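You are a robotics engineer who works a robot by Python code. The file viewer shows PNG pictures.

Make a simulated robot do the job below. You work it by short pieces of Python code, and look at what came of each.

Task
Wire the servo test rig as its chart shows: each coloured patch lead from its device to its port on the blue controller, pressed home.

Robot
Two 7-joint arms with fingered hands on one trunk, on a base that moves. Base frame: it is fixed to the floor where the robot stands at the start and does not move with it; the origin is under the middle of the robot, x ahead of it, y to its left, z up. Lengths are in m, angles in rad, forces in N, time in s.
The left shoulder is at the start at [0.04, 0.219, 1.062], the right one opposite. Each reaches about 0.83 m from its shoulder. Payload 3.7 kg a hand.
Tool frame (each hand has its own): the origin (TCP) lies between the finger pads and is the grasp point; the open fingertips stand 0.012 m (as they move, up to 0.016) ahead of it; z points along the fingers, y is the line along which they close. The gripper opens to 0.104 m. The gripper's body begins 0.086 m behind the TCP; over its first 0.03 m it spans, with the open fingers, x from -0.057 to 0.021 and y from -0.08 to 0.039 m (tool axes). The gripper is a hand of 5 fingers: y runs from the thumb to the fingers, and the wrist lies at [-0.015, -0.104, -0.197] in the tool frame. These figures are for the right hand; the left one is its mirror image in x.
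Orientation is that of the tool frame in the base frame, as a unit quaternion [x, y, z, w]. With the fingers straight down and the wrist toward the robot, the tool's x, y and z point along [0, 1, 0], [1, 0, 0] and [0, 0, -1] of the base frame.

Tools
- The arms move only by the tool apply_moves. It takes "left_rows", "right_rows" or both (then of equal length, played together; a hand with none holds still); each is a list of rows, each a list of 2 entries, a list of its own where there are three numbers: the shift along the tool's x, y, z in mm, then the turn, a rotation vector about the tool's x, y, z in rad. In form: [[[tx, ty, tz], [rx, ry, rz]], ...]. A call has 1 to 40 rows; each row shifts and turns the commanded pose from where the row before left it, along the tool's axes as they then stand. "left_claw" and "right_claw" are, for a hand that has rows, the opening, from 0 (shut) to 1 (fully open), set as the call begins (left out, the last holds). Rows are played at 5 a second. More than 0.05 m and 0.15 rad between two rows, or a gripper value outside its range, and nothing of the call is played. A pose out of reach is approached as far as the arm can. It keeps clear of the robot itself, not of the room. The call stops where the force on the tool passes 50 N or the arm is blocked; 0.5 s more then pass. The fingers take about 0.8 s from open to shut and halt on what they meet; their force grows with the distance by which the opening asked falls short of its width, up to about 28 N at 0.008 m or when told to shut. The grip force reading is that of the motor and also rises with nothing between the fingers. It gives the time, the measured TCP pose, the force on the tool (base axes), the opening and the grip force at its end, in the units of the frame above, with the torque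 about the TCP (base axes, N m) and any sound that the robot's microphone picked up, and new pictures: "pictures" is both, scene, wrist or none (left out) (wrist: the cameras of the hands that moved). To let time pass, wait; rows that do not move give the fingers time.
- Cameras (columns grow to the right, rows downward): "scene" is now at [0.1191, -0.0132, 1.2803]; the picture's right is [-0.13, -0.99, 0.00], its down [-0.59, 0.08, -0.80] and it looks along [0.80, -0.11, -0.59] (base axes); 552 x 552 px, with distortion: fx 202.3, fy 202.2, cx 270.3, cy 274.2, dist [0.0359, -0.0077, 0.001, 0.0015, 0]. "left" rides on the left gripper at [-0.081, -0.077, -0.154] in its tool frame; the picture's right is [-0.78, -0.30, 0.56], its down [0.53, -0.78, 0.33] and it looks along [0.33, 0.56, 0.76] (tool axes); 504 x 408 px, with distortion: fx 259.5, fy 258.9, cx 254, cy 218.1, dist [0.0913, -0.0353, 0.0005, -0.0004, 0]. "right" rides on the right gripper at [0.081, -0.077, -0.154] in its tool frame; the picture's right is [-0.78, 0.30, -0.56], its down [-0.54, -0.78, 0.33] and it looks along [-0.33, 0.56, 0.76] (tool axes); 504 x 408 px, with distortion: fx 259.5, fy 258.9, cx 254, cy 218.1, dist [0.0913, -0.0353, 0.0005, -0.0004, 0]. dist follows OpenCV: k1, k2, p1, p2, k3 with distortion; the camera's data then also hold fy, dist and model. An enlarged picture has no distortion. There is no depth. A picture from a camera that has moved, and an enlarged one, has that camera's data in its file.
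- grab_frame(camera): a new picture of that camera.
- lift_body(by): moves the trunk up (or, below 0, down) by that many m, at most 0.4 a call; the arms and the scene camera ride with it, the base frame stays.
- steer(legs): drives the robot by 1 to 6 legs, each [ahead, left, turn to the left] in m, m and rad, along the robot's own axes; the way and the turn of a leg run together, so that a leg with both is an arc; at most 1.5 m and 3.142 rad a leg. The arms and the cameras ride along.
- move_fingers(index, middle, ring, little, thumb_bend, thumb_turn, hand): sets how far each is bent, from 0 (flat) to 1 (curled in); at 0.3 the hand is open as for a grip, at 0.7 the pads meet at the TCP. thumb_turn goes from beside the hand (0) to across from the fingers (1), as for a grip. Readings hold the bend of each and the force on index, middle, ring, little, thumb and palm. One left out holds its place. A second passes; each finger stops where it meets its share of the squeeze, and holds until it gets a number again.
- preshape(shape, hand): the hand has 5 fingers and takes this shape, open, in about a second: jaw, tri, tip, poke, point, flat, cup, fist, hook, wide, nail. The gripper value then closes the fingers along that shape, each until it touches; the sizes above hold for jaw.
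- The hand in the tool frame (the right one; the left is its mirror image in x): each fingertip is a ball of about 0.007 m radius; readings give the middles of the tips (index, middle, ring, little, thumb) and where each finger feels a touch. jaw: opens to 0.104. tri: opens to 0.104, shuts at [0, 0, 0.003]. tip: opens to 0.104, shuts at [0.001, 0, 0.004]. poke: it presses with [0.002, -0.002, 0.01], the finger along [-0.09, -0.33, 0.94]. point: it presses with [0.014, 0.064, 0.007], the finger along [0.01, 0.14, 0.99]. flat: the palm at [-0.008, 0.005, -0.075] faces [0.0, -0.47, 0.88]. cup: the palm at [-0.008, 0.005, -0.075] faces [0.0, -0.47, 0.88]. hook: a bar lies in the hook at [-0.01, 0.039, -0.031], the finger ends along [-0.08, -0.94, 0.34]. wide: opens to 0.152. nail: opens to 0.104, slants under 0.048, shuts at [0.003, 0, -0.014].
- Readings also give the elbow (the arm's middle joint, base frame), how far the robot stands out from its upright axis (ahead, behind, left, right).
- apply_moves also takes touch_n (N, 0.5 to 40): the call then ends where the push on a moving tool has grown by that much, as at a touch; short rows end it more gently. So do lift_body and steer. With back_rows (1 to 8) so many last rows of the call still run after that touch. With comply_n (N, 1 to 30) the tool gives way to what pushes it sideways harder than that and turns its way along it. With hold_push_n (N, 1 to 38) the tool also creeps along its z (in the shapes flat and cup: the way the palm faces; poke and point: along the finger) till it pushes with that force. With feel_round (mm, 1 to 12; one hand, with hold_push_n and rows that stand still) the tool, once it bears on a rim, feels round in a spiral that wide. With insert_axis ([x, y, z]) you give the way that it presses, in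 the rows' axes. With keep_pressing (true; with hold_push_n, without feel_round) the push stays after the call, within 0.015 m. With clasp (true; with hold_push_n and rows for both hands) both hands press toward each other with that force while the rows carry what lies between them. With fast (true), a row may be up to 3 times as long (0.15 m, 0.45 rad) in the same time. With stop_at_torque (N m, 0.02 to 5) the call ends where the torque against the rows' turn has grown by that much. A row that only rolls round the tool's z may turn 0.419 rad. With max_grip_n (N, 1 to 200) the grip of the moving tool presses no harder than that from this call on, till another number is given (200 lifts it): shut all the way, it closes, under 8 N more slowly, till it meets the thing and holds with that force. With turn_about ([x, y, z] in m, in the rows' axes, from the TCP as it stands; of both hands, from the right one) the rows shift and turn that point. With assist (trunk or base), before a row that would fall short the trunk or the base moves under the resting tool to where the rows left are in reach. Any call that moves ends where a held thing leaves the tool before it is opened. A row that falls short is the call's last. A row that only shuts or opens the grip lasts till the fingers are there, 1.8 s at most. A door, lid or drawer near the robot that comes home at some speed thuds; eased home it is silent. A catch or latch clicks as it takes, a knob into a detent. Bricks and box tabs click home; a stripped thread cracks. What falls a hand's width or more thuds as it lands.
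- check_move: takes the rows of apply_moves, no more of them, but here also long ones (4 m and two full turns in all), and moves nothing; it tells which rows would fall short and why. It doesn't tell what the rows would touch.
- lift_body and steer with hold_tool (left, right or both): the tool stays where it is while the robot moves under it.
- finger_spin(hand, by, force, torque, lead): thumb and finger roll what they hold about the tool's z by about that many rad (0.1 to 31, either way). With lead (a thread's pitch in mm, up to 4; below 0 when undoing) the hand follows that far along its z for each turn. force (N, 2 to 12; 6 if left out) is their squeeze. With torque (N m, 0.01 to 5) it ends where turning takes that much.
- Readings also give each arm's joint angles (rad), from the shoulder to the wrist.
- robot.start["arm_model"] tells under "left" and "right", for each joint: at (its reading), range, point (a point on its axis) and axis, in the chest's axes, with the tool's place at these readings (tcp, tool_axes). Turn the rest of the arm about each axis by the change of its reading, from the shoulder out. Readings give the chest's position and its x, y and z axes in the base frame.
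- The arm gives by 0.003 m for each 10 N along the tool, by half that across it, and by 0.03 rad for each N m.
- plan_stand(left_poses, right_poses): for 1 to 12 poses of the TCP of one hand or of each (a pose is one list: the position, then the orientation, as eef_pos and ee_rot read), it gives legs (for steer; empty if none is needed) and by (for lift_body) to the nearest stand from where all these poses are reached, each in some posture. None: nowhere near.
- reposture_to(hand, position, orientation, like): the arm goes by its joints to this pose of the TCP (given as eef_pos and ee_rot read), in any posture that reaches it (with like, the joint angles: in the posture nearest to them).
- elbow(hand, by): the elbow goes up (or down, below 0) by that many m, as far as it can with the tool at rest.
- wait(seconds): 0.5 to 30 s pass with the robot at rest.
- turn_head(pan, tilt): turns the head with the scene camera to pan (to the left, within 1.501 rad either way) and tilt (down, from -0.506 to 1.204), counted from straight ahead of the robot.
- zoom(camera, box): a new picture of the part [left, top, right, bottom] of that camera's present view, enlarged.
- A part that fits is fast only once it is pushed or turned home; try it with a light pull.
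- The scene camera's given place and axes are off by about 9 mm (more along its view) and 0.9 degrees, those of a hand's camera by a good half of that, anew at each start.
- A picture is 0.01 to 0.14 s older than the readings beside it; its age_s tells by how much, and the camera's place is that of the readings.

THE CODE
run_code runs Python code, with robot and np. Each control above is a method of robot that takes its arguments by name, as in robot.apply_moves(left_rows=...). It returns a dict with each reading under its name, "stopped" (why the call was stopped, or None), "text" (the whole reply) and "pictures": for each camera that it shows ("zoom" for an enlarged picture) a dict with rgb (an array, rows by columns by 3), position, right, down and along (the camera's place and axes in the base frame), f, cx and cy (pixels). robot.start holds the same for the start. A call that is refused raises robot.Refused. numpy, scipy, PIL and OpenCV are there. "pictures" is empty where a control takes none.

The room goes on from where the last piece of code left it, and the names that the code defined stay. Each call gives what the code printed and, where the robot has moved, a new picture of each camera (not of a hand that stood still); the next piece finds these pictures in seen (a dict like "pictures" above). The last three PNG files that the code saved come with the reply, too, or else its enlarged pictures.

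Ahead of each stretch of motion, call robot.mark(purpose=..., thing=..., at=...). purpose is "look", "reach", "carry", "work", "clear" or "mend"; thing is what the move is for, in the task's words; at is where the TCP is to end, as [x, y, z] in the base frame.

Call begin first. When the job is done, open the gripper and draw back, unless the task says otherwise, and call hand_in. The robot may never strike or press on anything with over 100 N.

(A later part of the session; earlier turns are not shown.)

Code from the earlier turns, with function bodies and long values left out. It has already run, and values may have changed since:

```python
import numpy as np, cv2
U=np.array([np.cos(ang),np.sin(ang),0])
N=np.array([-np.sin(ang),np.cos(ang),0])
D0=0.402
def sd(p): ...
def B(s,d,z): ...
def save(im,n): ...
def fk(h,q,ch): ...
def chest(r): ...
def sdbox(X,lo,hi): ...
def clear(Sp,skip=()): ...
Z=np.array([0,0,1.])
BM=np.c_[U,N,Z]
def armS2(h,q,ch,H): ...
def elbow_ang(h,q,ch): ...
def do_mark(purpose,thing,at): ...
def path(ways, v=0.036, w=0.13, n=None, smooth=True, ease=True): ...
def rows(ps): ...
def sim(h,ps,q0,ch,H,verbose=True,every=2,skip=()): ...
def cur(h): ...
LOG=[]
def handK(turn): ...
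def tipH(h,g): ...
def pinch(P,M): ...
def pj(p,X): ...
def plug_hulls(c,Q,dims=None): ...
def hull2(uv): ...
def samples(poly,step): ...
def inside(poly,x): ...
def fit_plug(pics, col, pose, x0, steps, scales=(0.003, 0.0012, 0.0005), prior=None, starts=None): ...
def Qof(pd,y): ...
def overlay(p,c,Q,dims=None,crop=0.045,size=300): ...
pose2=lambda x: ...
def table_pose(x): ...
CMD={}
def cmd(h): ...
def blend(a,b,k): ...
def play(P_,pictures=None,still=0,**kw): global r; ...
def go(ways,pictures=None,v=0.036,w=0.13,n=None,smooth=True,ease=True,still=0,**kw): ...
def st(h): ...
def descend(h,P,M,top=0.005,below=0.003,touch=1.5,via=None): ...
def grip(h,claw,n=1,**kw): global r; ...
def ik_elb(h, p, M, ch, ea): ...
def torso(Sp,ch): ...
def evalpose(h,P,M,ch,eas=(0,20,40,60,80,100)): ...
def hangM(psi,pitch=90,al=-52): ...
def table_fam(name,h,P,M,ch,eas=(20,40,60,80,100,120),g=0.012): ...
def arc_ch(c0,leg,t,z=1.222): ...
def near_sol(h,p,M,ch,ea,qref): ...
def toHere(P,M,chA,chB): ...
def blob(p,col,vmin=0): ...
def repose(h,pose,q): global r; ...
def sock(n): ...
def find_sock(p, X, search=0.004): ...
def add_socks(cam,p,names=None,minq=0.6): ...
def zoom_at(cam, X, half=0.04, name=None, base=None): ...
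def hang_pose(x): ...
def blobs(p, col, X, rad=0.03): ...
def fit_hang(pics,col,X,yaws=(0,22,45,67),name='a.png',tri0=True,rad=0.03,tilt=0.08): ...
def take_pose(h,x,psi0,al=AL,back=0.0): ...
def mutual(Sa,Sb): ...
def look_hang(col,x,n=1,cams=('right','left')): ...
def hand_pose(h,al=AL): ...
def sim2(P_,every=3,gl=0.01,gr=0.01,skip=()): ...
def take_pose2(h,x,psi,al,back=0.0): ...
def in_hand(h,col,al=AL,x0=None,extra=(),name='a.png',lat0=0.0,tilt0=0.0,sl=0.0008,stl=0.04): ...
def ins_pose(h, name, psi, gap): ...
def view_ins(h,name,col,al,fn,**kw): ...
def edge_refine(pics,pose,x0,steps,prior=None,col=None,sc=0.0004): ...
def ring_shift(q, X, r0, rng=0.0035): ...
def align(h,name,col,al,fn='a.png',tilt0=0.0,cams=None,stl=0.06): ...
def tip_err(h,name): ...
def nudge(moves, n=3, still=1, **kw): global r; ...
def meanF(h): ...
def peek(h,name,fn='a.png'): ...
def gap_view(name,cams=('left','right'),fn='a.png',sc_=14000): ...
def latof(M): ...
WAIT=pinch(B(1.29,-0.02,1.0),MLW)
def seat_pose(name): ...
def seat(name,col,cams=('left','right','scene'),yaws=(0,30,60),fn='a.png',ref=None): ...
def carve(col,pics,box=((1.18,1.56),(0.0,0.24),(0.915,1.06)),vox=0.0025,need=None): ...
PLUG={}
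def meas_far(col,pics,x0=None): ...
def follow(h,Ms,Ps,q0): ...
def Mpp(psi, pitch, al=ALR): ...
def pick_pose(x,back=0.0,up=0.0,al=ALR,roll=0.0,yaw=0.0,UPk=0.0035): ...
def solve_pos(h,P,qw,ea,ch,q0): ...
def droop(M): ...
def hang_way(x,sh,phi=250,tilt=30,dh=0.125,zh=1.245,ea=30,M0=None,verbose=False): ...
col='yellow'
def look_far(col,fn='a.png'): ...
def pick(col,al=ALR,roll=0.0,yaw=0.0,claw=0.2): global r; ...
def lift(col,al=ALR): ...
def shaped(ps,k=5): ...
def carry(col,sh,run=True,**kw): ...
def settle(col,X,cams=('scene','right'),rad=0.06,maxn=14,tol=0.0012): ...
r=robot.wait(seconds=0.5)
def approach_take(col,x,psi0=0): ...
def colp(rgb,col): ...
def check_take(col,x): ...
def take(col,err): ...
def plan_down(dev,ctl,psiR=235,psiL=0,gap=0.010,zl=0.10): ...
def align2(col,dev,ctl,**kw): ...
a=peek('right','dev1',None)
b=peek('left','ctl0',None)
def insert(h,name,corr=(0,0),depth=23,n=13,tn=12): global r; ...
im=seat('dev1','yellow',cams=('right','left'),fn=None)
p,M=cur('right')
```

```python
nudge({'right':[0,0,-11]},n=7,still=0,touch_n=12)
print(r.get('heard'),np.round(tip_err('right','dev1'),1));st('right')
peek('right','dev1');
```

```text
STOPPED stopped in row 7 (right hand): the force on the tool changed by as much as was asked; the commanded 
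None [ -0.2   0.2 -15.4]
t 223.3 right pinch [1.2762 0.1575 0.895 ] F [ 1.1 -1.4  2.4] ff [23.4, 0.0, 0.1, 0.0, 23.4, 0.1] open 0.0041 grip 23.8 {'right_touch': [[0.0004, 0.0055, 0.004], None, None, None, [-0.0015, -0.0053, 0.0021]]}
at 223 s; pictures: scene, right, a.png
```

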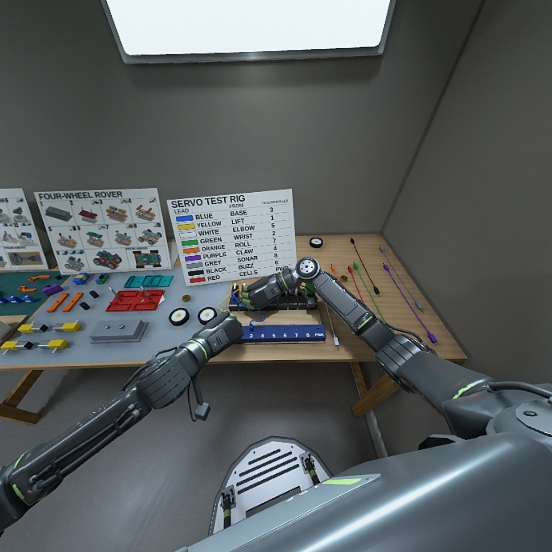

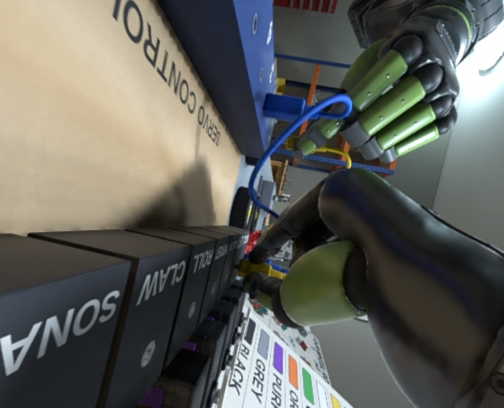

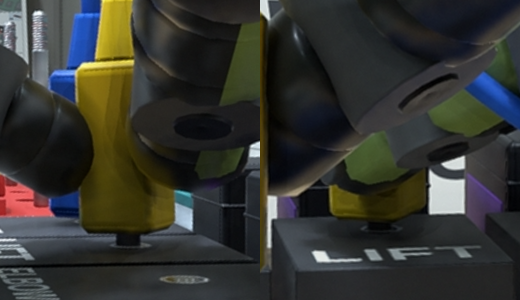

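```python
print([ (x['time'],x.get('heard')) for x in LOG if x.get('heard')])
print(r['text'][1500:2600])
X=sock('dev1')
q1=zoom_at('right',X+0.012*Z+0.008*N,0.035);q2=zoom_at('left',X+0.012*Z,0.035)
g=lambda im:(255*(cv2.resize(im,(500,500))/255.)**0.6).astype(np.uint8)
save(np.hstack([np.rot90(g(q1['rgb'])),np.rot90(g(q2['rgb']),-1)]),'a.png')
im=gap_view('dev1',fn=None);im2=gap_view('dev0',fn=None);save(np.vstack([im,im2]),'b.png')
```

```text
[(159.6, 'snap'), (168.5, 'snap')]
9, 0.3, 0.464, 0.409]
chest position: [1.0989, -0.8255, 1.2225]
chest axes: [[0.3706, 0.9288, -0.0014], [-0.9288, 0.3706, 0.0002], [0.0007, 0.0012, 1.0]]
head pan, tilt: [-0.298, 0.799]
stopped in row 7 (right hand): the force on the tool changed by as much as was asked; the commanded pose now lies on the row's line, as far along as the tool got
at 223 s; pictures: a.png, b.png
```

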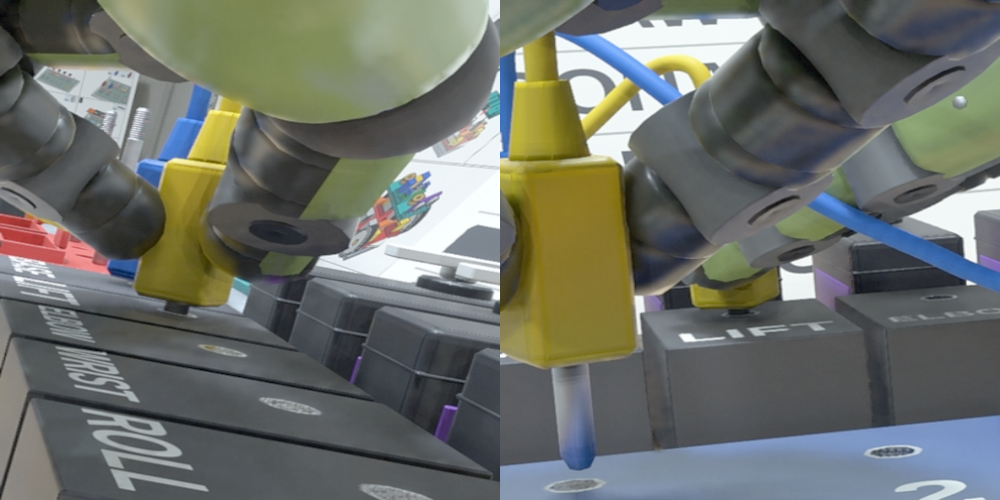

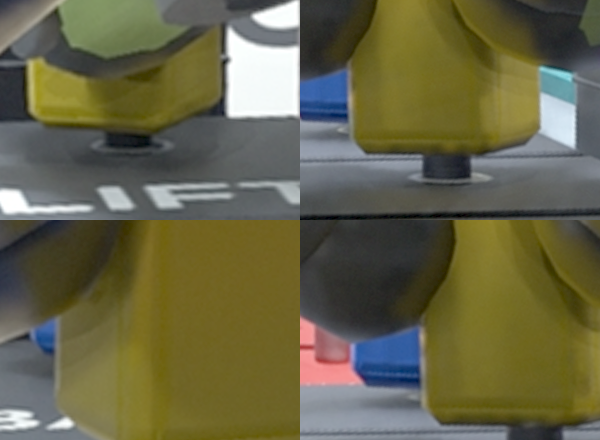

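```python
p,M=cur('right')
for k in range(5): print(k,np.round(sd(p+M@r['right_fingertips'][k]),4))
ch=chest(r);Sp,p_,M_,_=armS2('right',r['right_joint angles'],ch,tipH('right',0.005));Sp[:,:3]-=p_-p
print(clear(Sp))
q=zoom_at('scene',sock('dev2')+0.02*Z,0.08)
save(cv2.resize(q['rgb'],(600,600)),'a.png')
for x in LOG[-8:]: print(x['time'],x['stopped'] and x['stopped'][:30],np.round(BM.T@x['right_contact_force'],1),x['right_torque'],x['right_finger forces'])
```

```text
0 [1.2707 0.15   0.894 ]
1 [1.3189 0.1352 0.9353]
2 [1.317 0.139 0.953]
3 [1.3163 0.1421 0.9661]
4 [1.2819 0.166  0.8966]
{'table': (0.0349, 47), 'ctl': (0.0372, 47), 'dev': (0.0059, 47), 'servo': (0.0069, 3)}
207.5 None [-0.9 -0.6 -0.8] [-0.02, 0.0, 0.02] [10.1, 0.0, 0.0, 0.0, 10.0, 0.1]
208.5 None [-0.1  0.  -0.3] [-0.03, 0.01, 0.0] [10.4, 0.0, 0.0, 0.1, 10.4, 0.0]
211.1 None [-0.5  0.4  0.3] [-0.04, -0.02, 0.0] [10.2, 0.1, 0.0, 0.1, 10.0, 0.0]
216.0 None [ 0.6 -1.2  0. ] [-0.02, 0.03, 0.0] [10.1, 0.0, 0.1, 0.0, 10.1, 0.0]
216.9 None [-0.7  0.9 -0.3] [-0.02, -0.02, 0.0] [10.0, 0.0, 0.1, 0.1, 10.1, 0.0]
217.6 None [ 0.8  0.1 -0.4] [-0.02, -0.01, -0.02] [10.0, 0.0, 0.0, 0.0, 10.1, 0.0]
221.1 stopped in row 14 (right hand) [0.3 0.5 3.4] [-0.02, 0.06, 0.03] [22.8, 0.1, 0.0, 0.1, 23.1, 0.0]
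223.3 stopped in row 7 (right hand): [ 1.1 -1.4  2.4] [-0.02, 0.07, 0.02] [23.4, 0.0, 0.1, 0.0, 23.4, 0.1]
at 223 s; pictures: a.png
```

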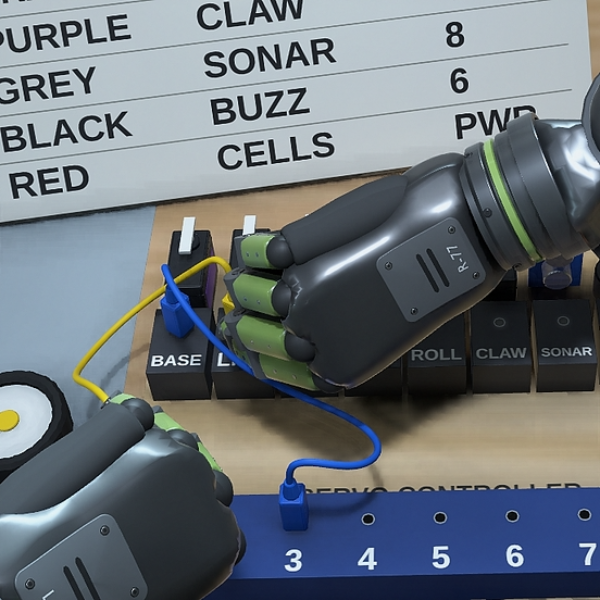

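```python
nudge({'right':[0,0,-15]},n=8,still=0,touch_n=16)
print(r.get('heard'),np.round(tip_err('right','dev1'),1));st('right')
gap_view('dev1');
```

```text
STOPPED stopped in row 8 (right hand): the force on the tool changed by as much as was asked; the commanded 
snap [  0.3   0.1 -19.3]
t 225.7 right pinch [1.277  0.1572 0.891 ] F [ 2.4 -0.6  5.6] ff [23.9, 0.0, 0.0, 0.1, 24.4, 0.0] open 0.004 grip 24.4 {'right_touch': [[-0.0001, 0.005, 0.0043], None, None, None, [-0.0041, -0.0047, 0.002]], 'heard': 'snap'}
at 226 s; pictures: scene, right, a.png
```

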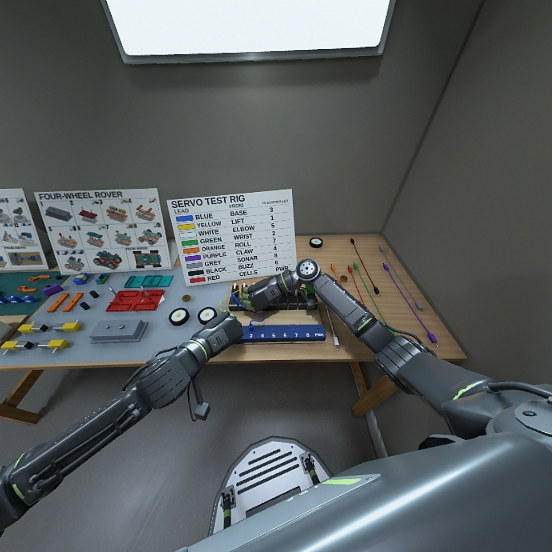

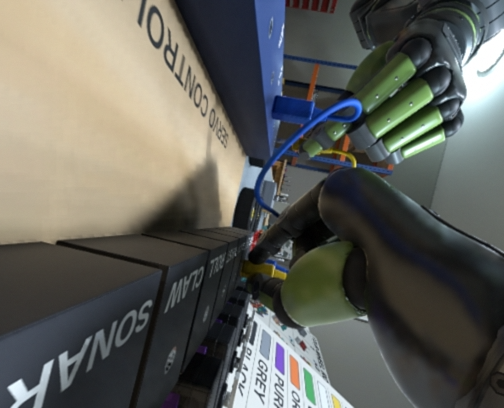

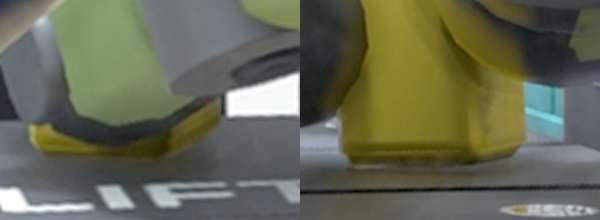

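```python
insert('left','ctl0',(-0.4,0.2),depth=26,n=14,tn=15)
a=peek('left','ctl0',None);save(a,'a.png')
```

```text
stopped None heard snap tip [  1.1   0.  -16.2]
t 229.1 left pinch [1.2433 0.0556 0.8911] F [-1.5  1.5 14.3] ff [22.3, 0.0, 0.0, 0.0, 24.7, 0.0] open 0.0018 grip 24.2 {'left_touch': [[-0.0006, 0.0029, 0.004], None, None, None, [0.001, -0.0085, 0.0018]], 'heard': 'snap'}
at 229 s; pictures: scene, left, a.png
```

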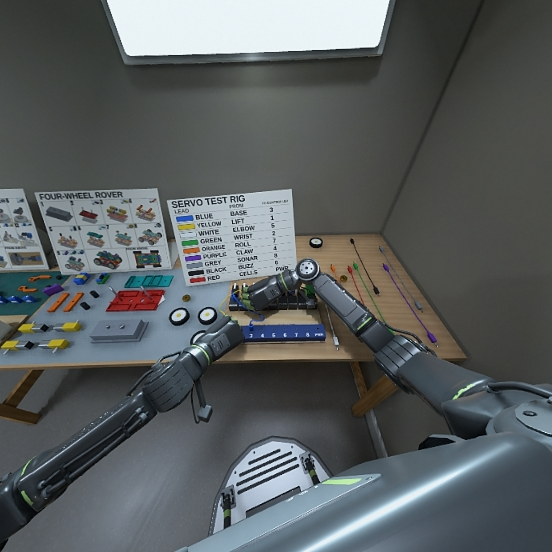

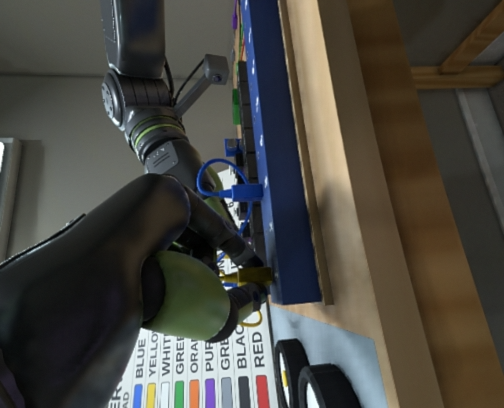

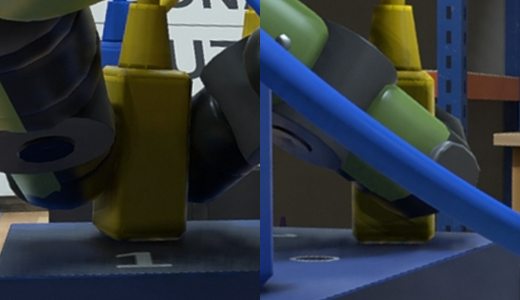

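```python
do_mark('work','yellow lead',cur('left')[0]+0.003*Z)
nudge({'left':[0,0,11],'right':[0,0,6.5]},n=3,still=3)
print(np.round(meanF('left'),1),np.round(meanF('right'),1),r.get('heard'))
st('left');st('right')
save(np.vstack([gap_view('dev1',fn=None),gap_view('ctl0',fn=None)]),'a.png')
```

```text
[-0.8  1.1  0.9] [ 0.4 -1.2 -5.4] None
t 230.4 left pinch [1.2427 0.0553 0.8924] F [-1.6  1.3  0.4] ff [22.9, 0.0, 0.0, 0.1, 23.4, 0.0] open 0.0013 grip 24.2 {'left_mean force': [0.04, 1.39, 0.87], 'left_touch': [[-0.0011, 0.0032, 0.0038], None, None, None, [0.0, -0.0081, 0.0029]]}
t 230.4 right pinch [1.2766 0.158  0.8926] F [-0.2 -1.  -6.6] ff [24.0, 0.1, 0.0, 0.1, 23.3, 0.1] open 0.004 grip 24.1 {'right_mean force': [-0.44, -1.23, -5.38], 'right_touch': [[0.0008, 0.0047, 0.0038], None, None, None, [-0.002, -0.0052, 0.0022]]}
at 230 s; pictures: scene, a.png
```

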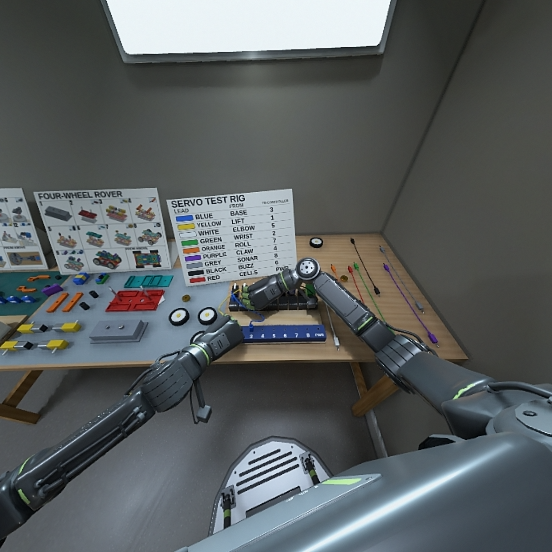

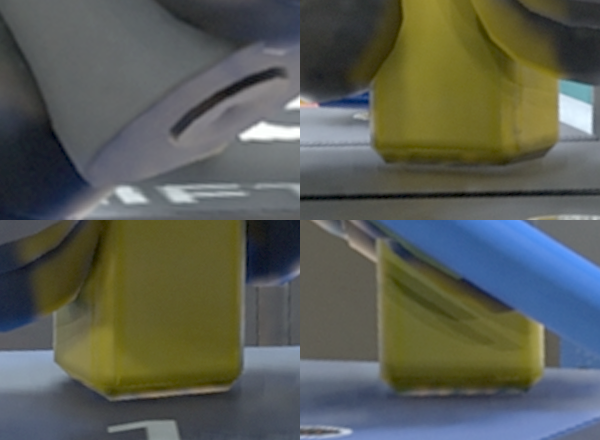

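```python
nudge({'left':[0,0,3.2],'right':[0,0,-4]},n=1,still=3)
print(np.round(meanF('left'),1),np.round(meanF('right'),1),r.get('heard'))
st('left');st('right')
save(np.vstack([gap_view('dev1',fn=None),gap_view('ctl0',fn=None)]),'a.png')
```

```text
[-0.3  3.7  0.2] [ 1.1 -1.9 -0.4] None
t 231.3 left pinch [1.2424 0.0547 0.8949] F [-0.   2.9 -0.9] ff [23.3, 0.0, 0.0, 0.0, 22.5, 0.1] open 0.0011 grip 24.2 {'left_mean force': [2.08, 3.04, 0.18], 'left_touch': [[-0.0021, 0.0035, 0.0033], None, None, None, [-0.0014, -0.0083, 0.0034]]}
t 231.3 right pinch [1.2771 0.1585 0.8906] F [ 0.6 -1.4  1.4] ff [24.2, 0.0, 0.0, 0.0, 23.5, 0.1] open 0.004 grip 23.7 {'right_mean force': [-0.32, -2.12, -0.38], 'right_touch': [[0.001, 0.0063, 0.0041], None, None, None, [-0.0027, -0.0047, 0.0021]]}
at 231 s; pictures: scene, a.png
```

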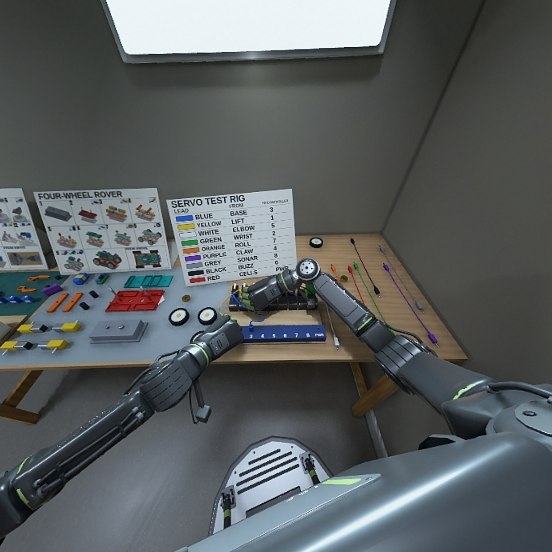

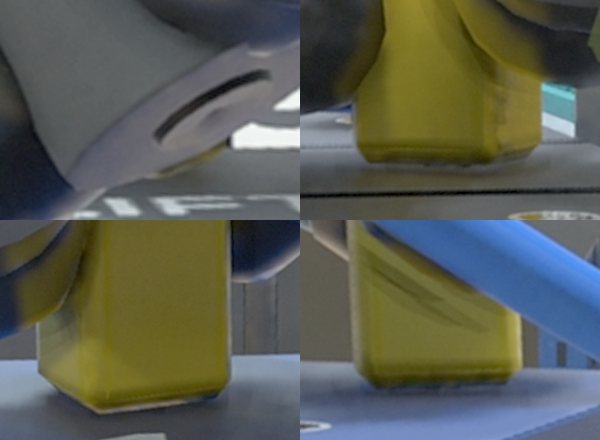

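```python
nudge({'left':[0,0,2.5]},n=1,still=3)
print(np.round(meanF('left'),1),r.get('heard'))
st('left')
gap_view('ctl0');
```

```text
[-0.5  2.4 -1.4] None
t 232.2 left pinch [1.2416 0.0545 0.8955] F [-0.2  1.7 -1.8] ff [22.8, 0.0, 0.0, 0.0, 22.9, 0.0] open 0.0016 grip 24.3 {'left_mean force': [1.09, 2.18, -1.41], 'left_touch': [[-0.0011, 0.0024, 0.0041], None, None, None, [-0.0007, -0.0085, 0.0034]]}
at 232 s; pictures: scene, a.png
```

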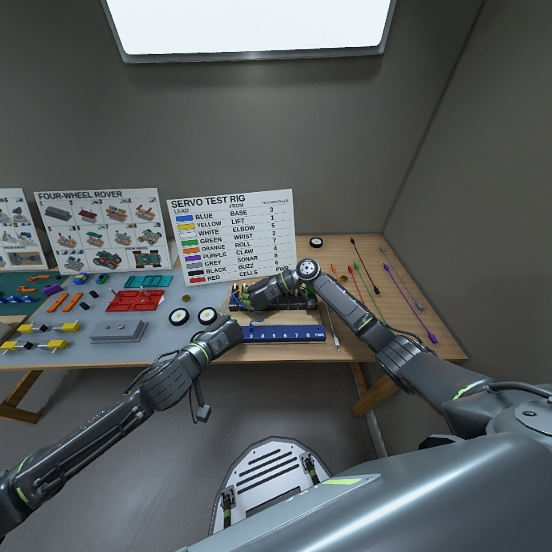

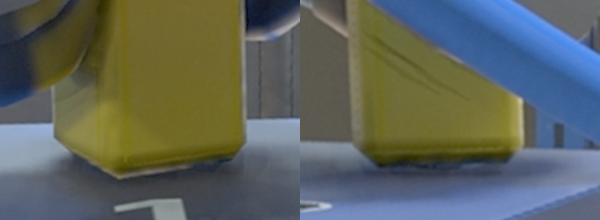

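```python
nudge({'left':[0,0,-6.5]},n=2,still=0)
st('left')
do_mark('clear','yellow lead',cur('left')[0])
r=robot.apply_moves(left_rows=[[[0,0,0],[0,0,0]]]*2,right_rows=[[[0,0,0],[0,0,0]]]*2,left_claw=0.16,right_claw=0.16);LOG.append(r)
st('left');st('right')
save(np.vstack([gap_view('dev1',fn=None),gap_view('ctl0',fn=None)]),'a.png')
```

```text
t 233.0 left pinch [1.2426 0.0546 0.8949] F [-1.9  0.9 -0.9] ff [23.2, 0.1, 0.0, 0.0, 24.6, 0.0] open 0.0016 grip 24.1 {'left_touch': [[-0.0009, 0.0035, 0.0044], None, None, None, [-0.0004, -0.0075, 0.0033]]}
t 235.1 left pinch [1.2424 0.0551 0.8948] F [-0.2 -0.3  0.3] ff [0.0, 0.0, 0.1, 0.1, 0.0, 0.0] open 0.0187 grip 0.0 {'left_mean force': [-0.23, 0.54, -0.02]}
t 235.1 right pinch [1.2761 0.158  0.8894] F [-0.3 -0.5  0. ] ff [0.1, 0.0, 0.1, 0.1, 0.0, 0.0] open 0.0173 grip 0.1 {'right_mean force': [0.03, -0.35, 0.49]}
at 235 s; pictures: scene, right, left, a.png
```

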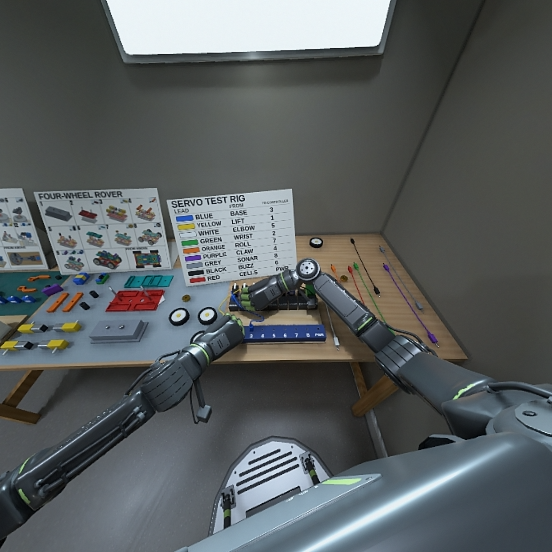

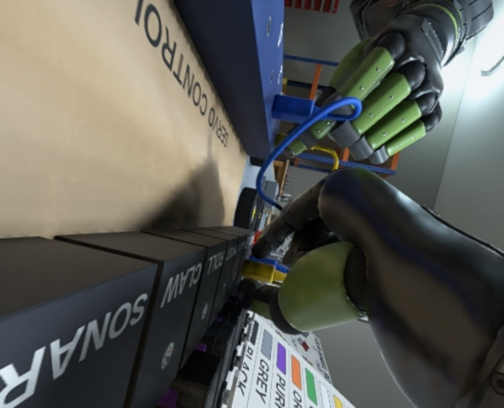

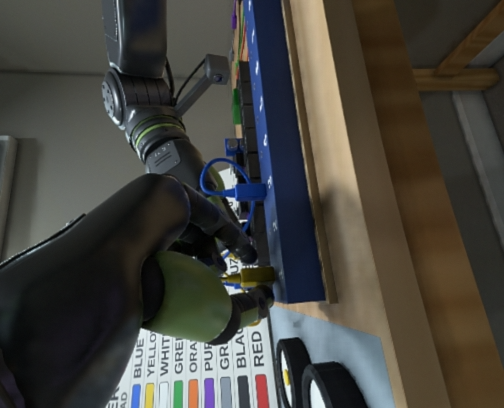

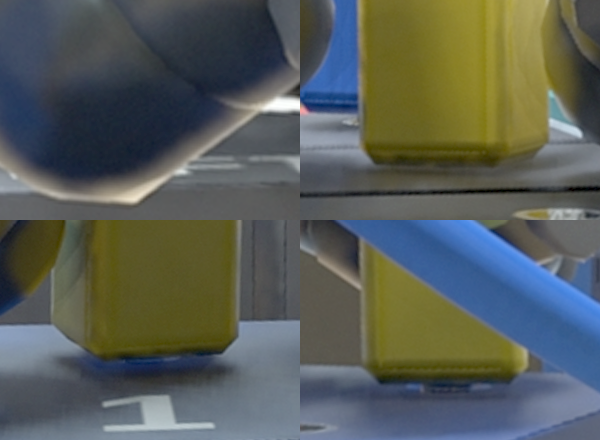

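```python
ims=[gap_view(n,cams=(c,),fn=None,sc_=20000) for n,c in(('dev1','right'),('ctl0','left'),('ctl0','right'),('ctl2','left'),('ctl2','right'),('dev0','right'))]
save(np.vstack([np.hstack(ims[:3]),np.hstack(ims[3:])]),'a.png')
seat('dev1','yellow',cams=('right',),fn=None);seat('ctl0','yellow',cams=('left','right'),fn=None);seat('ctl2','blue',cams=('left','right'),fn=None);
```

```text
dev1 yellow gap mm 0.0 yaw 61 tilt [-0.01  0.01] sc 40
ctl0 yellow gap mm 2.4 yaw 12 tilt [-0.02  0.01] sc 21
ctl2 blue gap mm 2.0 yaw 50 tilt [0.02 0.03] sc 26
at 235 s; pictures: a.png
```

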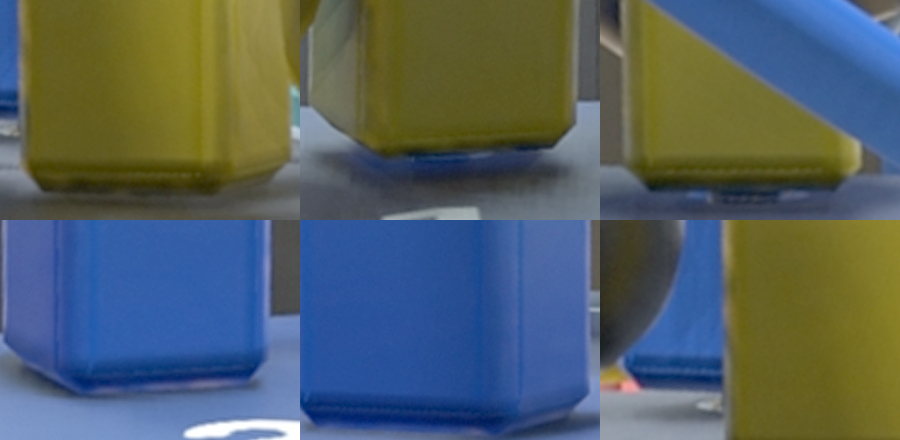

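```python
for x in LOG:
    if 155<x['time']<182:
        print(x['time'],x.get('heard'),'L z %.4f F %.1f op %.4f'%(x['left_eef_pos'][2],x['left_contact_force'][2],x['left_opening']),x.get('left_mean force'),'| R z %.4f F %.1f op %.4f'%(x['right_eef_pos'][2],x['right_contact_force'][2],x['right_opening']),x.get('right_mean force'))
```

```text
155.2 None L z 0.9162 F -0.1 op 0.0068 None | R z 0.9099 F 0.5 op 0.0043 None
157.3 None L z 0.9163 F 0.3 op 0.0068 None | R z 0.9007 F 2.9 op 0.0040 None
159.6 snap L z 0.9165 F -0.1 op 0.0068 None | R z 0.8939 F 8.7 op 0.0045 None
161.8 None L z 0.9161 F -0.7 op 0.0068 [0.14, 0.02, -0.39] | R z 0.8961 F 0.0 op 0.0044 [0.68, -0.2, 0.06]
162.9 None L z 0.9162 F 0.1 op 0.0068 [-0.27, 0.05, -0.01] | R z 0.8978 F -0.8 op 0.0043 [0.74, 0.55, -0.26]
164.8 None L z 0.9164 F -0.6 op 0.0068 [-0.07, 0.03, 0.17] | R z 0.9002 F 2.7 op 0.0209 [-0.78, -0.67, -1.17]
165.4 None L z 0.9134 F 0.6 op 0.0068 None | R z 0.9006 F 3.8 op 0.0194 None
168.5 snap L z 0.8959 F 8.1 op 0.0069 None | R z 0.9010 F 3.4 op 0.0195 None
169.5 None L z 0.8980 F 0.6 op 0.0068 [1.53, -0.06, 1.37] | R z 0.9005 F 3.6 op 0.0225 [-4.64, -3.69, 3.73]
170.1 None L z 0.8985 F -2.3 op 0.0068 [2.73, 0.21, -2.65] | R z 0.9006 F 2.9 op 0.0222 [-5.24, -3.27, 3.43]
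171.0 None L z 0.8977 F 3.2 op 0.0068 [0.64, 0.34, 2.54] | R z 0.9008 F 4.5 op 0.0203 [-4.81, -4.21, 4.21]
172.8 None L z 0.8974 F 2.7 op 0.0062 [0.29, 0.09, 2.84] | R z 0.9010 F -0.2 op 0.0013 [-0.85, -1.06, 0.88]
173.5 None L z 0.8974 F 2.7 op 0.0062 [0.11, -0.47, 2.62] | R z 0.9014 F -2.7 op 0.0008 [-0.66, 0.21, -2.97]
174.6 None L z 0.8974 F 2.5 op 0.0062 [0.03, 0.13, 2.52] | R z 0.8994 F 5.0 op 0.0008 [-0.64, -0.23, 5.19]
180.4 None L z 0.9998 F 0.5 op 0.0166 None | R z 0.9628 F 0.4 op 0.0156 None
at 235 s; pictures: none, as the robot has not moved
```

```python
def jsim(h,qa,qb,n=24,g=0.02,verbose=True):
    ch=chest(r);H=tipH(h,g);worst={}
    for t in np.linspace(0,1,n+1):
        q=qa+(qb-qa)*t;Sp,p,M,pts=armS2(h,q,ch,H);c=clear(Sp);c['torso']=(round(float(torso(Sp[np.r_[:56,59:72]],ch).min()),3),0)
        Y=np.c_[Sp[:,:3]@U,Sp[:,:3]@N-D0,Sp[:,2]];a=sdbox(Y,ARCH[0],ARCH[1])-Sp[:,3];c['arch']=(round(float(a.min()),3),int(a.argmin()))
        if verbose and round(t*n)%2==0: print('%.2f'%t,np.round(sd(p),3),{k:v for k,v in c.items() if v[0]<0.05})
        for k,v in c.items():
            if k not in worst or v[0]<worst[k][0]: worst[k]=(v[0],v[1],round(t,2))
    return worst
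ARCH=([1.17,0.05,0.88],[1.36,0.18,0.95])
def plan_back(up=0.075,du=0.07):
    pr,Mr=cur('right');pl,Ml=cur('left');l=latof(Mr)
    wr=[cmd('right'),(pr+0.018*l+0.006*Z,Mr),(pr+0.03*l+0.02*U+0.03*Z,Mr),(pr+0.03*l+du*U+up*Z,Mr)]
    ll=latof(Ml);wl=[cmd('left'),(pl+0.02*ll+0.004*Z,Ml),(pl+0.05*ll+0.03*Z,Ml),WAIT]
    P_=path({'left':wl,'right':wr},v=0.022,w=0.1);Q=sim2(P_,gl=0.018,gr=0.018);return P_,Q
P_,Q=plan_back()
col='white';x=PLUG[col];pre=pick_pose(x,0.03,0.015);qp=near_sol('right',*pre,chest(r),18,np.array([0,0,0,0,-0.2,-1.4,2.2]))
print(np.round(Q['right'][-1],2),np.round(qp,2),BM.T@latof(cur('right')[1]))
print(jsim('right',Q['right'][-1],qp))
```

```text
left 9 rows; end q [ 0.88  0.68 -1.25  2.46  0.55 -1.   -0.46] elbow 65 min|q6| 0.71 {'table': (0.0346, 0, 0), 'ctl': (0.0043, 0, 0), 'torso': (0.04, 47, 6), 'margin': (0.05, 0, 7)}
right 9 rows; end q [ 0.41  0.64 -0.26  1.71  1.76 -1.33 -2.2 ] elbow 42 min|q6| 1.21 {'table': (0.03, 47, 0), 'ctl': (0.0299, 47, 2), 'dev': (0.0009, 0, 0), 'servo': (-0.0013, 3, 0)}
between arms (0.041, 12, 18, 0)
[ 0.41  0.64 -0.26  1.71  1.76 -1.33 -2.2 ] [ 0.52  0.2  -0.25  1.48 -0.57 -1.68  2.1 ] [ 0.8473 -0.5311  0.    ]
0.00 [1.374 0.139 0.968] {'arch': (0.01, 12)}
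0.08 [1.388 0.149 0.932] {'dev': (0.0398, 0), 'servo': (0.0284, 0), 'arch': (0.005, 12)}
0.17 [1.404 0.157 0.903] {'table': (0.0407, 0), 'dev': (0.0104, 0), 'servo': (0.0068, 0), 'arch': (0.011, 52)}
0.25 [1.42  0.164 0.881] {'table': (0.0194, 0), 'dev': (-0.0109, 0), 'servo': (0.0059, 0), 'arch': (0.019, 18)}
0.33 [1.434 0.171 0.864] {'table': (0.0038, 12), 'dev': (-0.0176, 1), 'servo': (-0.0085, 50), 'arch': (0.028, 18)}
0.42 [1.445 0.18  0.853] {'table': (-0.0099, 12), 'dev': (-0.018, 3), 'servo': (-0.0266, 17), 'arch': (0.042, 22)}
0.50 [1.455 0.191 0.845] {'table': (-0.0193, 12), 'dev': (-0.0135, 3), 'servo': (-0.0248, 26)}
0.58 [1.464 0.206 0.84 ] {'table': (-0.0189, 13), 'dev': (-0.0024, 3), 'servo': (-0.0163, 27)}
0.67 [1.474 0.224 0.84 ] {'table': (-0.0188, 13), 'board': (0.0428, 18), 'foot': (0.0415, 18), 'dev': (0.0144, 3), 'servo': (-0.0308, 5)}
0.75 [1.487 0.245 0.844] {'table': (-0.0187, 12), 'board': (0.0477, 16), 'foot': (0.0469, 16), 'dev': (0.0342, 6), 'servo': (-0.0179, 6)}
0.83 [1.504 0.265 0.855] {'table': (-0.0064, 12), 'servo': (-0.0003, 8)}
0.92 [1.524 0.282 0.873] {'table': (0.0129, 0), 'board': (0.0487, 0), 'foot': (0.0474, 0), 'servo': (0.0197, 32)}
1.00 [1.545 0.294 0.899] {'table': (0.0396, 0), 'servo': (0.0315, 37), 'torso': (0.048, 0)}
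{'torso': (0.048, 0, np.float64(1.0)), 'arch': (-0.001, 12, np.float64(0.04)), 'servo': (-0.0308, 5, np.float64(0.67)), 'dev': (-0.0188, 2, np.float64(0.38)), 'table': (-0.0195, 13, np.float64(0.62)), 'board': (0.0428, 18, np.float64(0.67)), 'foot': (0.0415, 18, np.float64(0.67))}
at 235 s; pictures: none, as the robot has not moved
```

```python
def back_way(col,qa,Pa,pre,zt=1.0,ea1=18,verbose=False,pw=1.0):
    ch=chest(r);qp=near_sol('right',*pre,ch,ea1,np.array([0,0,0,0,-0.2,-1.4,2.2]));Pb=pre[0]+pre[1]@[0,0,0.003];ea0=elbow_ang('right',qa,ch);o=[];q=qa
    for t,f,z in((0.15,0.2,zt-0.01),(0.33,0.4,zt),(0.5,0.58,zt),(0.67,0.74,zt-0.01),(0.85,0.9,0.95)):
        P=Pa+(Pb-Pa)*f;P[2]=z;qw=qa[4:]+(qp[4:]-qa[4:])*t;qw[0]=qa[4]+(qp[4]-qa[4])*t**pw
        q=solve_pos('right',P,qw,ea0+(ea1-ea0)*t,ch,q);o.append(pinch(P,fk('right',q,ch)[1]))
        if verbose: print(np.round(q,2))
    return o+[pre],qp
def archc(h,Q,g=0.018):
    ch=chest(r);H=tipH(h,g);o=[]
    for q in Q:
        Sp=armS2(h,q,ch,H)[0];Y=np.c_[Sp[:,:3]@U,Sp[:,:3]@N-D0,Sp[:,2]];o.append(round(float((sdbox(Y,*ARCH)-Sp[:,3]).min()),3))
    return o
def plan_return(col,pre,zt=1.0,ea1=18,up=0.075,du=0.07,pw=1.0):
    pr,Mr=cur('right');pl,Ml=cur('left');l=latof(Mr);ch=chest(r)
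    wr=[cmd('right'),(pr+0.018*l+0.006*Z,Mr),(pr+0.03*l+0.02*U+0.03*Z,Mr),(pr+0.03*l+du*U+up*Z,Mr)]
    qa=sim('right',path({'right':wr},v=0.022,w=0.1)['right'],r['right_joint angles'],ch,tipH('right',0.018),verbose=False)[-1]
    bw,qp=back_way(col,qa,wr[-1][0]+Mr@[0,0,0.003],pre,zt,ea1,pw=pw)
    a=path({'right':wr[:3]},v=0.014,ease=False)['right'];b=path({'right':wr[2:]+bw},v=0.03,w=0.147,ease=False)['right'];ps=a+b[1:]
    ll=latof(Ml);wl=[cmd('left'),(pl+0.02*ll+0.004*Z,Ml),(pl+0.05*ll+0.03*Z,Ml),WAIT];pl_=path({'left':wl},v=0.018,w=0.08)['left'];pl_=pl_+[pl_[-1]]*(len(ps)-len(pl_))
    P_={'left':pl_,'right':ps};Q=sim2(P_,gl=0.018,gr=0.018);print('want',np.round(qp,2),'arch',archc('right',Q['right'])[::2]);return P_,Q
P_,Q=plan_return(col,pre)
for i in range(0,len(Q['right']),3): print(i,np.round(sd(P_['right'][i][0]),3),np.round(Q['right'][i],2),'%.0f'%elbow_ang('right',Q['right'][i],chest(r)))
```

```text
left 37 rows; end q [ 0.88  0.68 -1.25  2.46  0.55 -1.   -0.46] elbow 65 min|q6| 0.71 {'table': (0.0346, 0, 0), 'ctl': (0.0043, 0, 0), 'torso': (0.04, 47, 7), 'margin': (0.05, 0, 9)}
right 37 rows; end q [ 0.49  0.06 -0.08  1.49 -0.73 -1.59  1.98] elbow 6 min|q6| 1.21 {'table': (0.03, 47, 0), 'ctl': (0.0301, 47, 2), 'dev': (0.0009, 0, 0), 'servo': (-0.0013, 3, 0), 'torso': (0.025, 56, 37)}
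between arms (0.041, 12, 18, 0)
want [ 0.52  0.2  -0.25  1.48 -0.57 -1.68  2.1 ] arch [-0.041, -0.042, -0.041, -0.015, 0.021, 0.041, 0.054, 0.067, 0.081, 0.097, 0.114, 0.131, 0.138, 0.143, 0.148, 0.151, 0.157, 0.129, 0.086]
0 [1.278 0.157 0.891] [ 0.5   0.4  -0.44  1.44  1.6  -1.21 -2.34] 35
3 [1.307 0.143 0.905] [ 0.44  0.48 -0.39  1.56  1.63 -1.23 -2.29] 37
6 [1.345 0.141 0.941] [ 0.42  0.58 -0.32  1.66  1.7  -1.29 -2.23] 40
9 [1.394 0.153 0.983] [ 0.44  0.72 -0.27  1.82  1.64 -1.26 -1.86] 45
12 [1.417 0.18  0.996] [ 0.53  0.77 -0.32  1.88  1.4  -1.23 -1.32] 48
15 [1.436 0.198 1.002] [ 0.58  0.77 -0.33  1.92  1.16 -1.26 -0.8 ] 47
18 [1.454 0.214 1.003] [ 0.57  0.73 -0.3   1.93  0.93 -1.3  -0.36] 45
21 [1.471 0.229 1.003] [ 0.57  0.67 -0.27  1.93  0.7  -1.41  0.04] 41
24 [1.486 0.242 1.   ] [ 0.53  0.59 -0.2   1.94  0.46 -1.47  0.4 ] 35
27 [1.501 0.255 0.993] [ 0.51  0.49 -0.15  1.92  0.23 -1.56  0.73] 29
30 [1.516 0.268 0.976] [ 0.47  0.37 -0.12  1.89 -0.05 -1.59  1.06] 22
33 [1.53 0.28 0.95] [ 0.46  0.23 -0.08  1.79 -0.32 -1.61  1.4 ] 15
36 [1.542 0.29  0.914] [ 0.47  0.1  -0.09  1.59 -0.65 -1.59  1.82] 8
at 235 s; pictures: none, as the robot has not moved
```

```python
def run_return(col,P_,k=7):
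    do_mark('clear',prev+' lead',P_['right'][k][0]);play({h:ps[:k+1] for h,ps in P_.items()})
    print(np.round(meanF('left'),1),np.round(meanF('right'),1),r.get('heard'))
    if r['stopped']: return
    do_mark('reach',col+' lead',P_['right'][-1][0]);play({h:[cmd(h)]+ps[k+1:] for h,ps in P_.items()},right_claw=0.2)
    st('right');q=np.array(r['right_joint angles']);print(q,'elbow %.0f'%elbow_ang('right',q,chest(r)),sd(np.array(r['right_elbow'])))
prev='yellow'
print(robot.check_move(left_rows=rows(P_['left']),right_rows=rows(P_['right']))['text'].split('\n')[0])
run_return(col,P_)
look_far(col)
q=zoom_at('scene',B(1.33,0.11,0.9),0.13);save(cv2.resize(q['rgb'],(600,600)),'b.png')
```

```text
every row is in reach
left off by [ 0.0024 -0.0013 -0.0013] 0.007
right off by [ 0.0012 -0.0011  0.003 ] 0.0
[-0.3  0.5 -0.1] [ 0.4 -0.  -0.2] None
t 243.6 right pinch [1.5446 0.2939 0.8976] F [ 0.7 -0.2  0. ] ff [0.0, 0.0, 0.0, 0.1, 0.0, 0.0] open 0.0205 grip 0.0 {}
[ 0.499  0.171 -0.218  1.499 -0.609 -1.672  2.079] elbow 16 [ 1.57   -0.0922  0.9566]
white was [ 1.5452  0.3174 90.2958] now [ 1.5452  0.3176 90.6138] 30
at 244 s; pictures: scene, right, left, a.png, b.png
```

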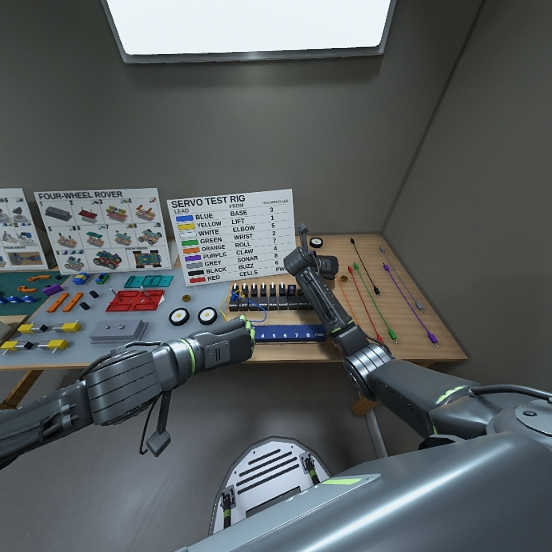

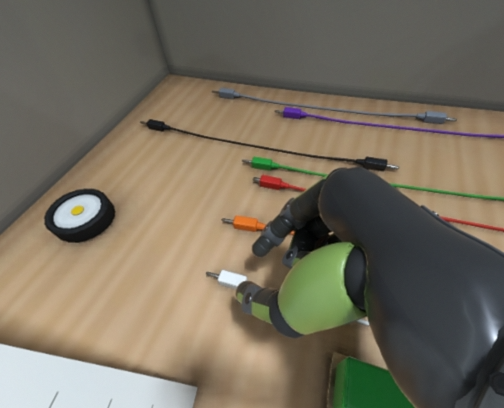

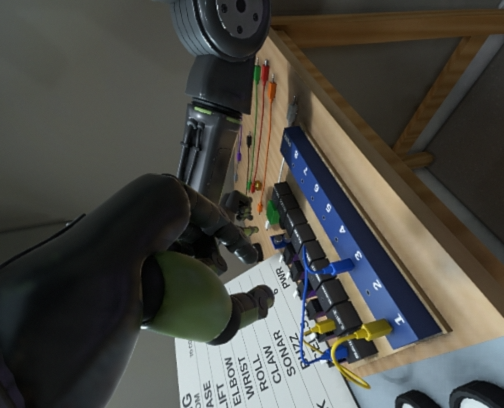

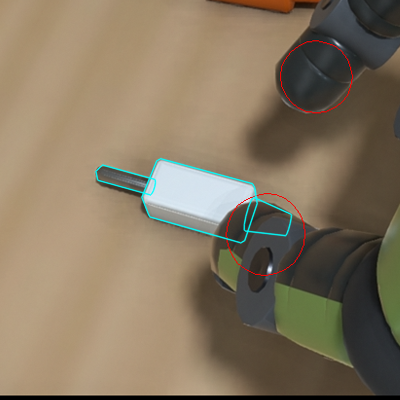

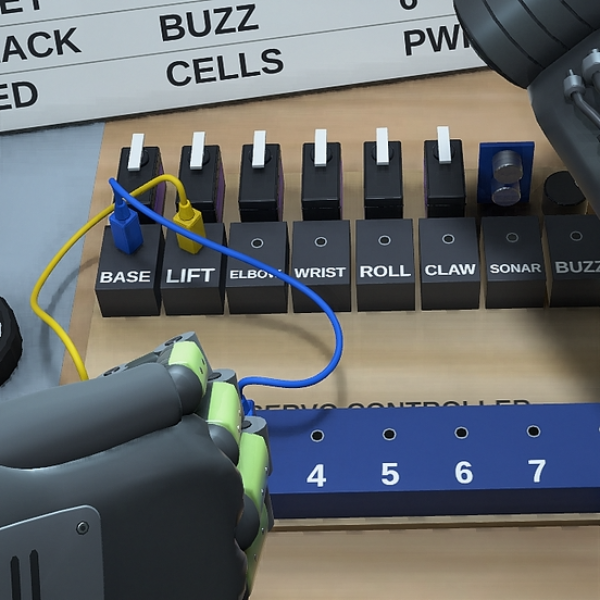

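```python
pick(col)
if 0.003<r['right_opening']<0.012:
    do_mark('carry',col+' lead',cur('right')[0]+0.045*Z);lift(col)
```

```text
STOPPED stopped in row 6 (right hand): the force on the tool changed by as much as was asked; the 
t 247.0 right pinch [1.5441 0.3148 0.8603] F [0.2 0.1 1.3] ff [0.0, 0.0, 0.1, 0.0, 0.9, 0.0] open 0.0205 grip 0.0 {'right_touch': [None, None, None, None, [-0.0054, -0.0201, 0.0123]]}
t 249.2 right pinch [1.5447 0.3147 0.8601] F [-0.4  0.5  1.2] ff [9.4, 0.0, 0.1, 0.0, 9.7, 0.1] open 0.0075 grip 10.7 {'right_mean force': [-0.11, 0.08, 0.81], 'right_touch': [[0.0028, 0.0062, 0.0035], None, None, None, [0.0012, -0.0053, 0.0035]]}
t 250.9 right pinch [1.543 0.306 0.905] F [0.3 0.3 0.8] ff [9.1, 0.0, 0.0, 0.1, 9.2, 0.0] open 0.0076 grip 11.1 {'right_touch': [[0.0012, 0.006, 0.0045], None, None, None, [0.0018, -0.0054, 0.0031]]}
in hand right mm [5.7 0.6 3.4] deg [5.1 0.3 0.5] score 24 tip [1.5437 0.3374 0.9018]
expected [2.8603 0.5017 3.8954]
at 251 s; pictures: scene, right, a.png
```

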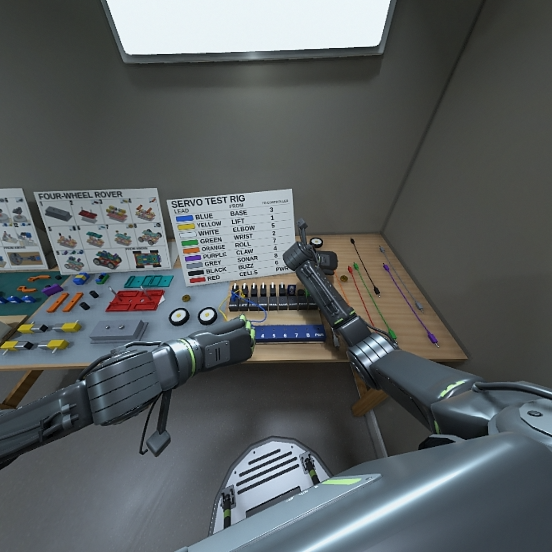

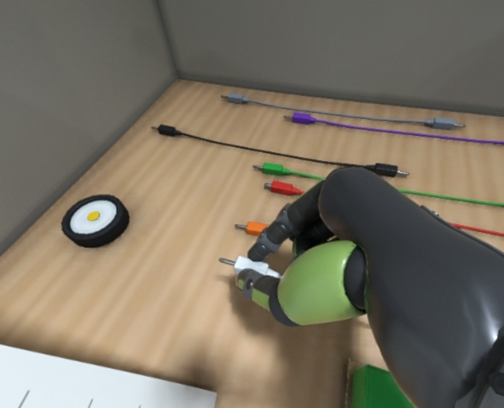

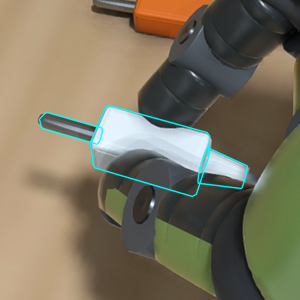

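```python
P_=carry(col,sh=1.40,run=True)
Xb=settle(col,B(1.373,0.137,1.017))
xb=look_hang(col,np.r_[sd(Xb),0,0,-18],1,('scene','right'))
```

```text
right 38 rows; end q [ 1.17  0.75 -0.32  2.01  1.67 -1.69 -1.7 ] elbow 38 min|q6| 1.63 {'table': (0.048, 0, 0), 'servo': (0.037, 36, 0), 'margin': (0.25, 0, 11)}
every row is in reach 38
t 258.7 right pinch [1.401  0.1246 1.2441] F [-0.3 -0.5  0.5] ff [9.7, 0.0, 0.0, 0.2, 9.5, 0.1] open 0.0087 grip 10.8 {'right_touch': [[0.0023, 0.0052, 0.0039], None, None, None, [0.0016, -0.0058, 0.0034]]}
[1.168, 0.75, -0.314, 2.009, 1.674, -1.682, -1.7] [1.7109 0.0102 1.1502]
settled after 13 [1.3605 0.1491 1.0249] 0.0166
hanging white [  1.375    0.1387   1.019    0.0842   0.0264 -31.5662] score 28
at 263 s; pictures: scene, right, a.png
```

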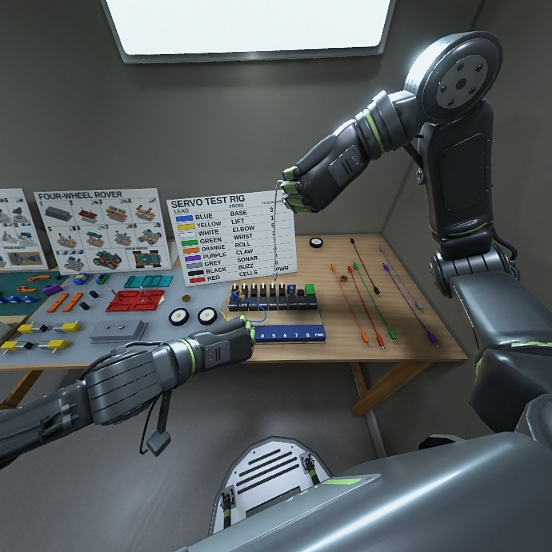

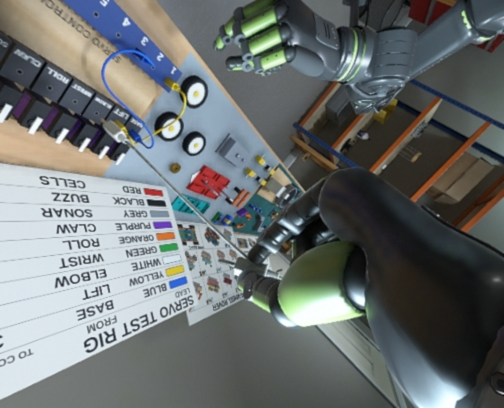

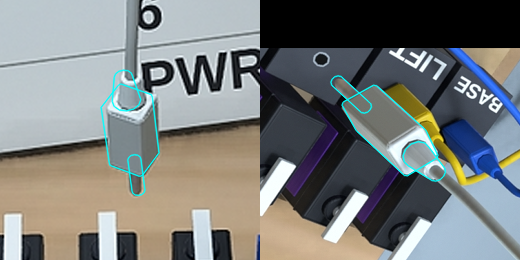

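```python
def hang2(col,x,cams=('scene','right','left'),yaws=(0,),fn='a.png'):
    Xb=B(*x[:3]);pics=[zoom_at(c,Xb,0.035) for c in cams];best=None
    pr=lambda y:0.5*((y[3]/0.08)**2+(y[4]/0.08)**2)
    for dy in yaws:
        y=np.array(x,float);y[5]+=dy
        y,sc=edge_refine(pics,hang_pose,y,[.002,.002,.002,.05,.05,8],pr,col,0.0009);y,sc=edge_refine(pics,hang_pose,y,[.001,.001,.001,.03,.03,4],pr,col,0.0004)
        if best is None or sc>best[1]: best=(y,sc)
    y,sc=best;y[5]=(y[5]+45)%90-45
    save(np.hstack([overlay(p,*hang_pose(y),crop=0.035,size=300) for p in pics]),fn);print('hang',np.round(y,4),'sc %.0f'%sc);return y
xb2=hang2(col,xb,cams=('scene','right'),yaws=(0,15,-15))
```

```text
hang [  1.3757   0.1384   1.0196   0.0376   0.036  -30.6838] sc 68
at 263 s; pictures: a.png
```

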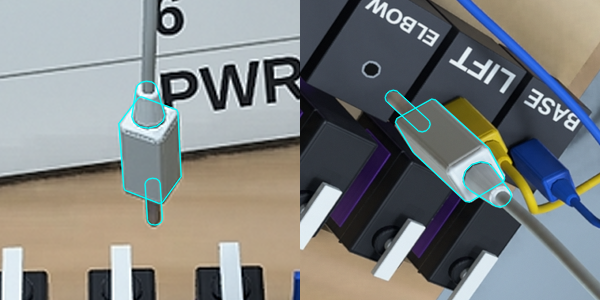

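```python
xb,err=approach_take(col,xb2)
```

```text
left 10 rows; end q [ 1.24  0.32 -1.34  1.56  1.8  -0.73 -1.76] elbow 72 min|q6| 0.63 {'torso': (0.048, 47, 0), 'margin': (0.05, 0, 0)}
left off by [-0.0024  0.0019 -0.0004] 0.003
plug [  1.3759   0.1341   1.0201   0.0346   0.0371 -27.4834] sc 67 pinch should move by mm [ 2.7 -6.2  0.9]
at 266 s; pictures: scene, left, a.png
```

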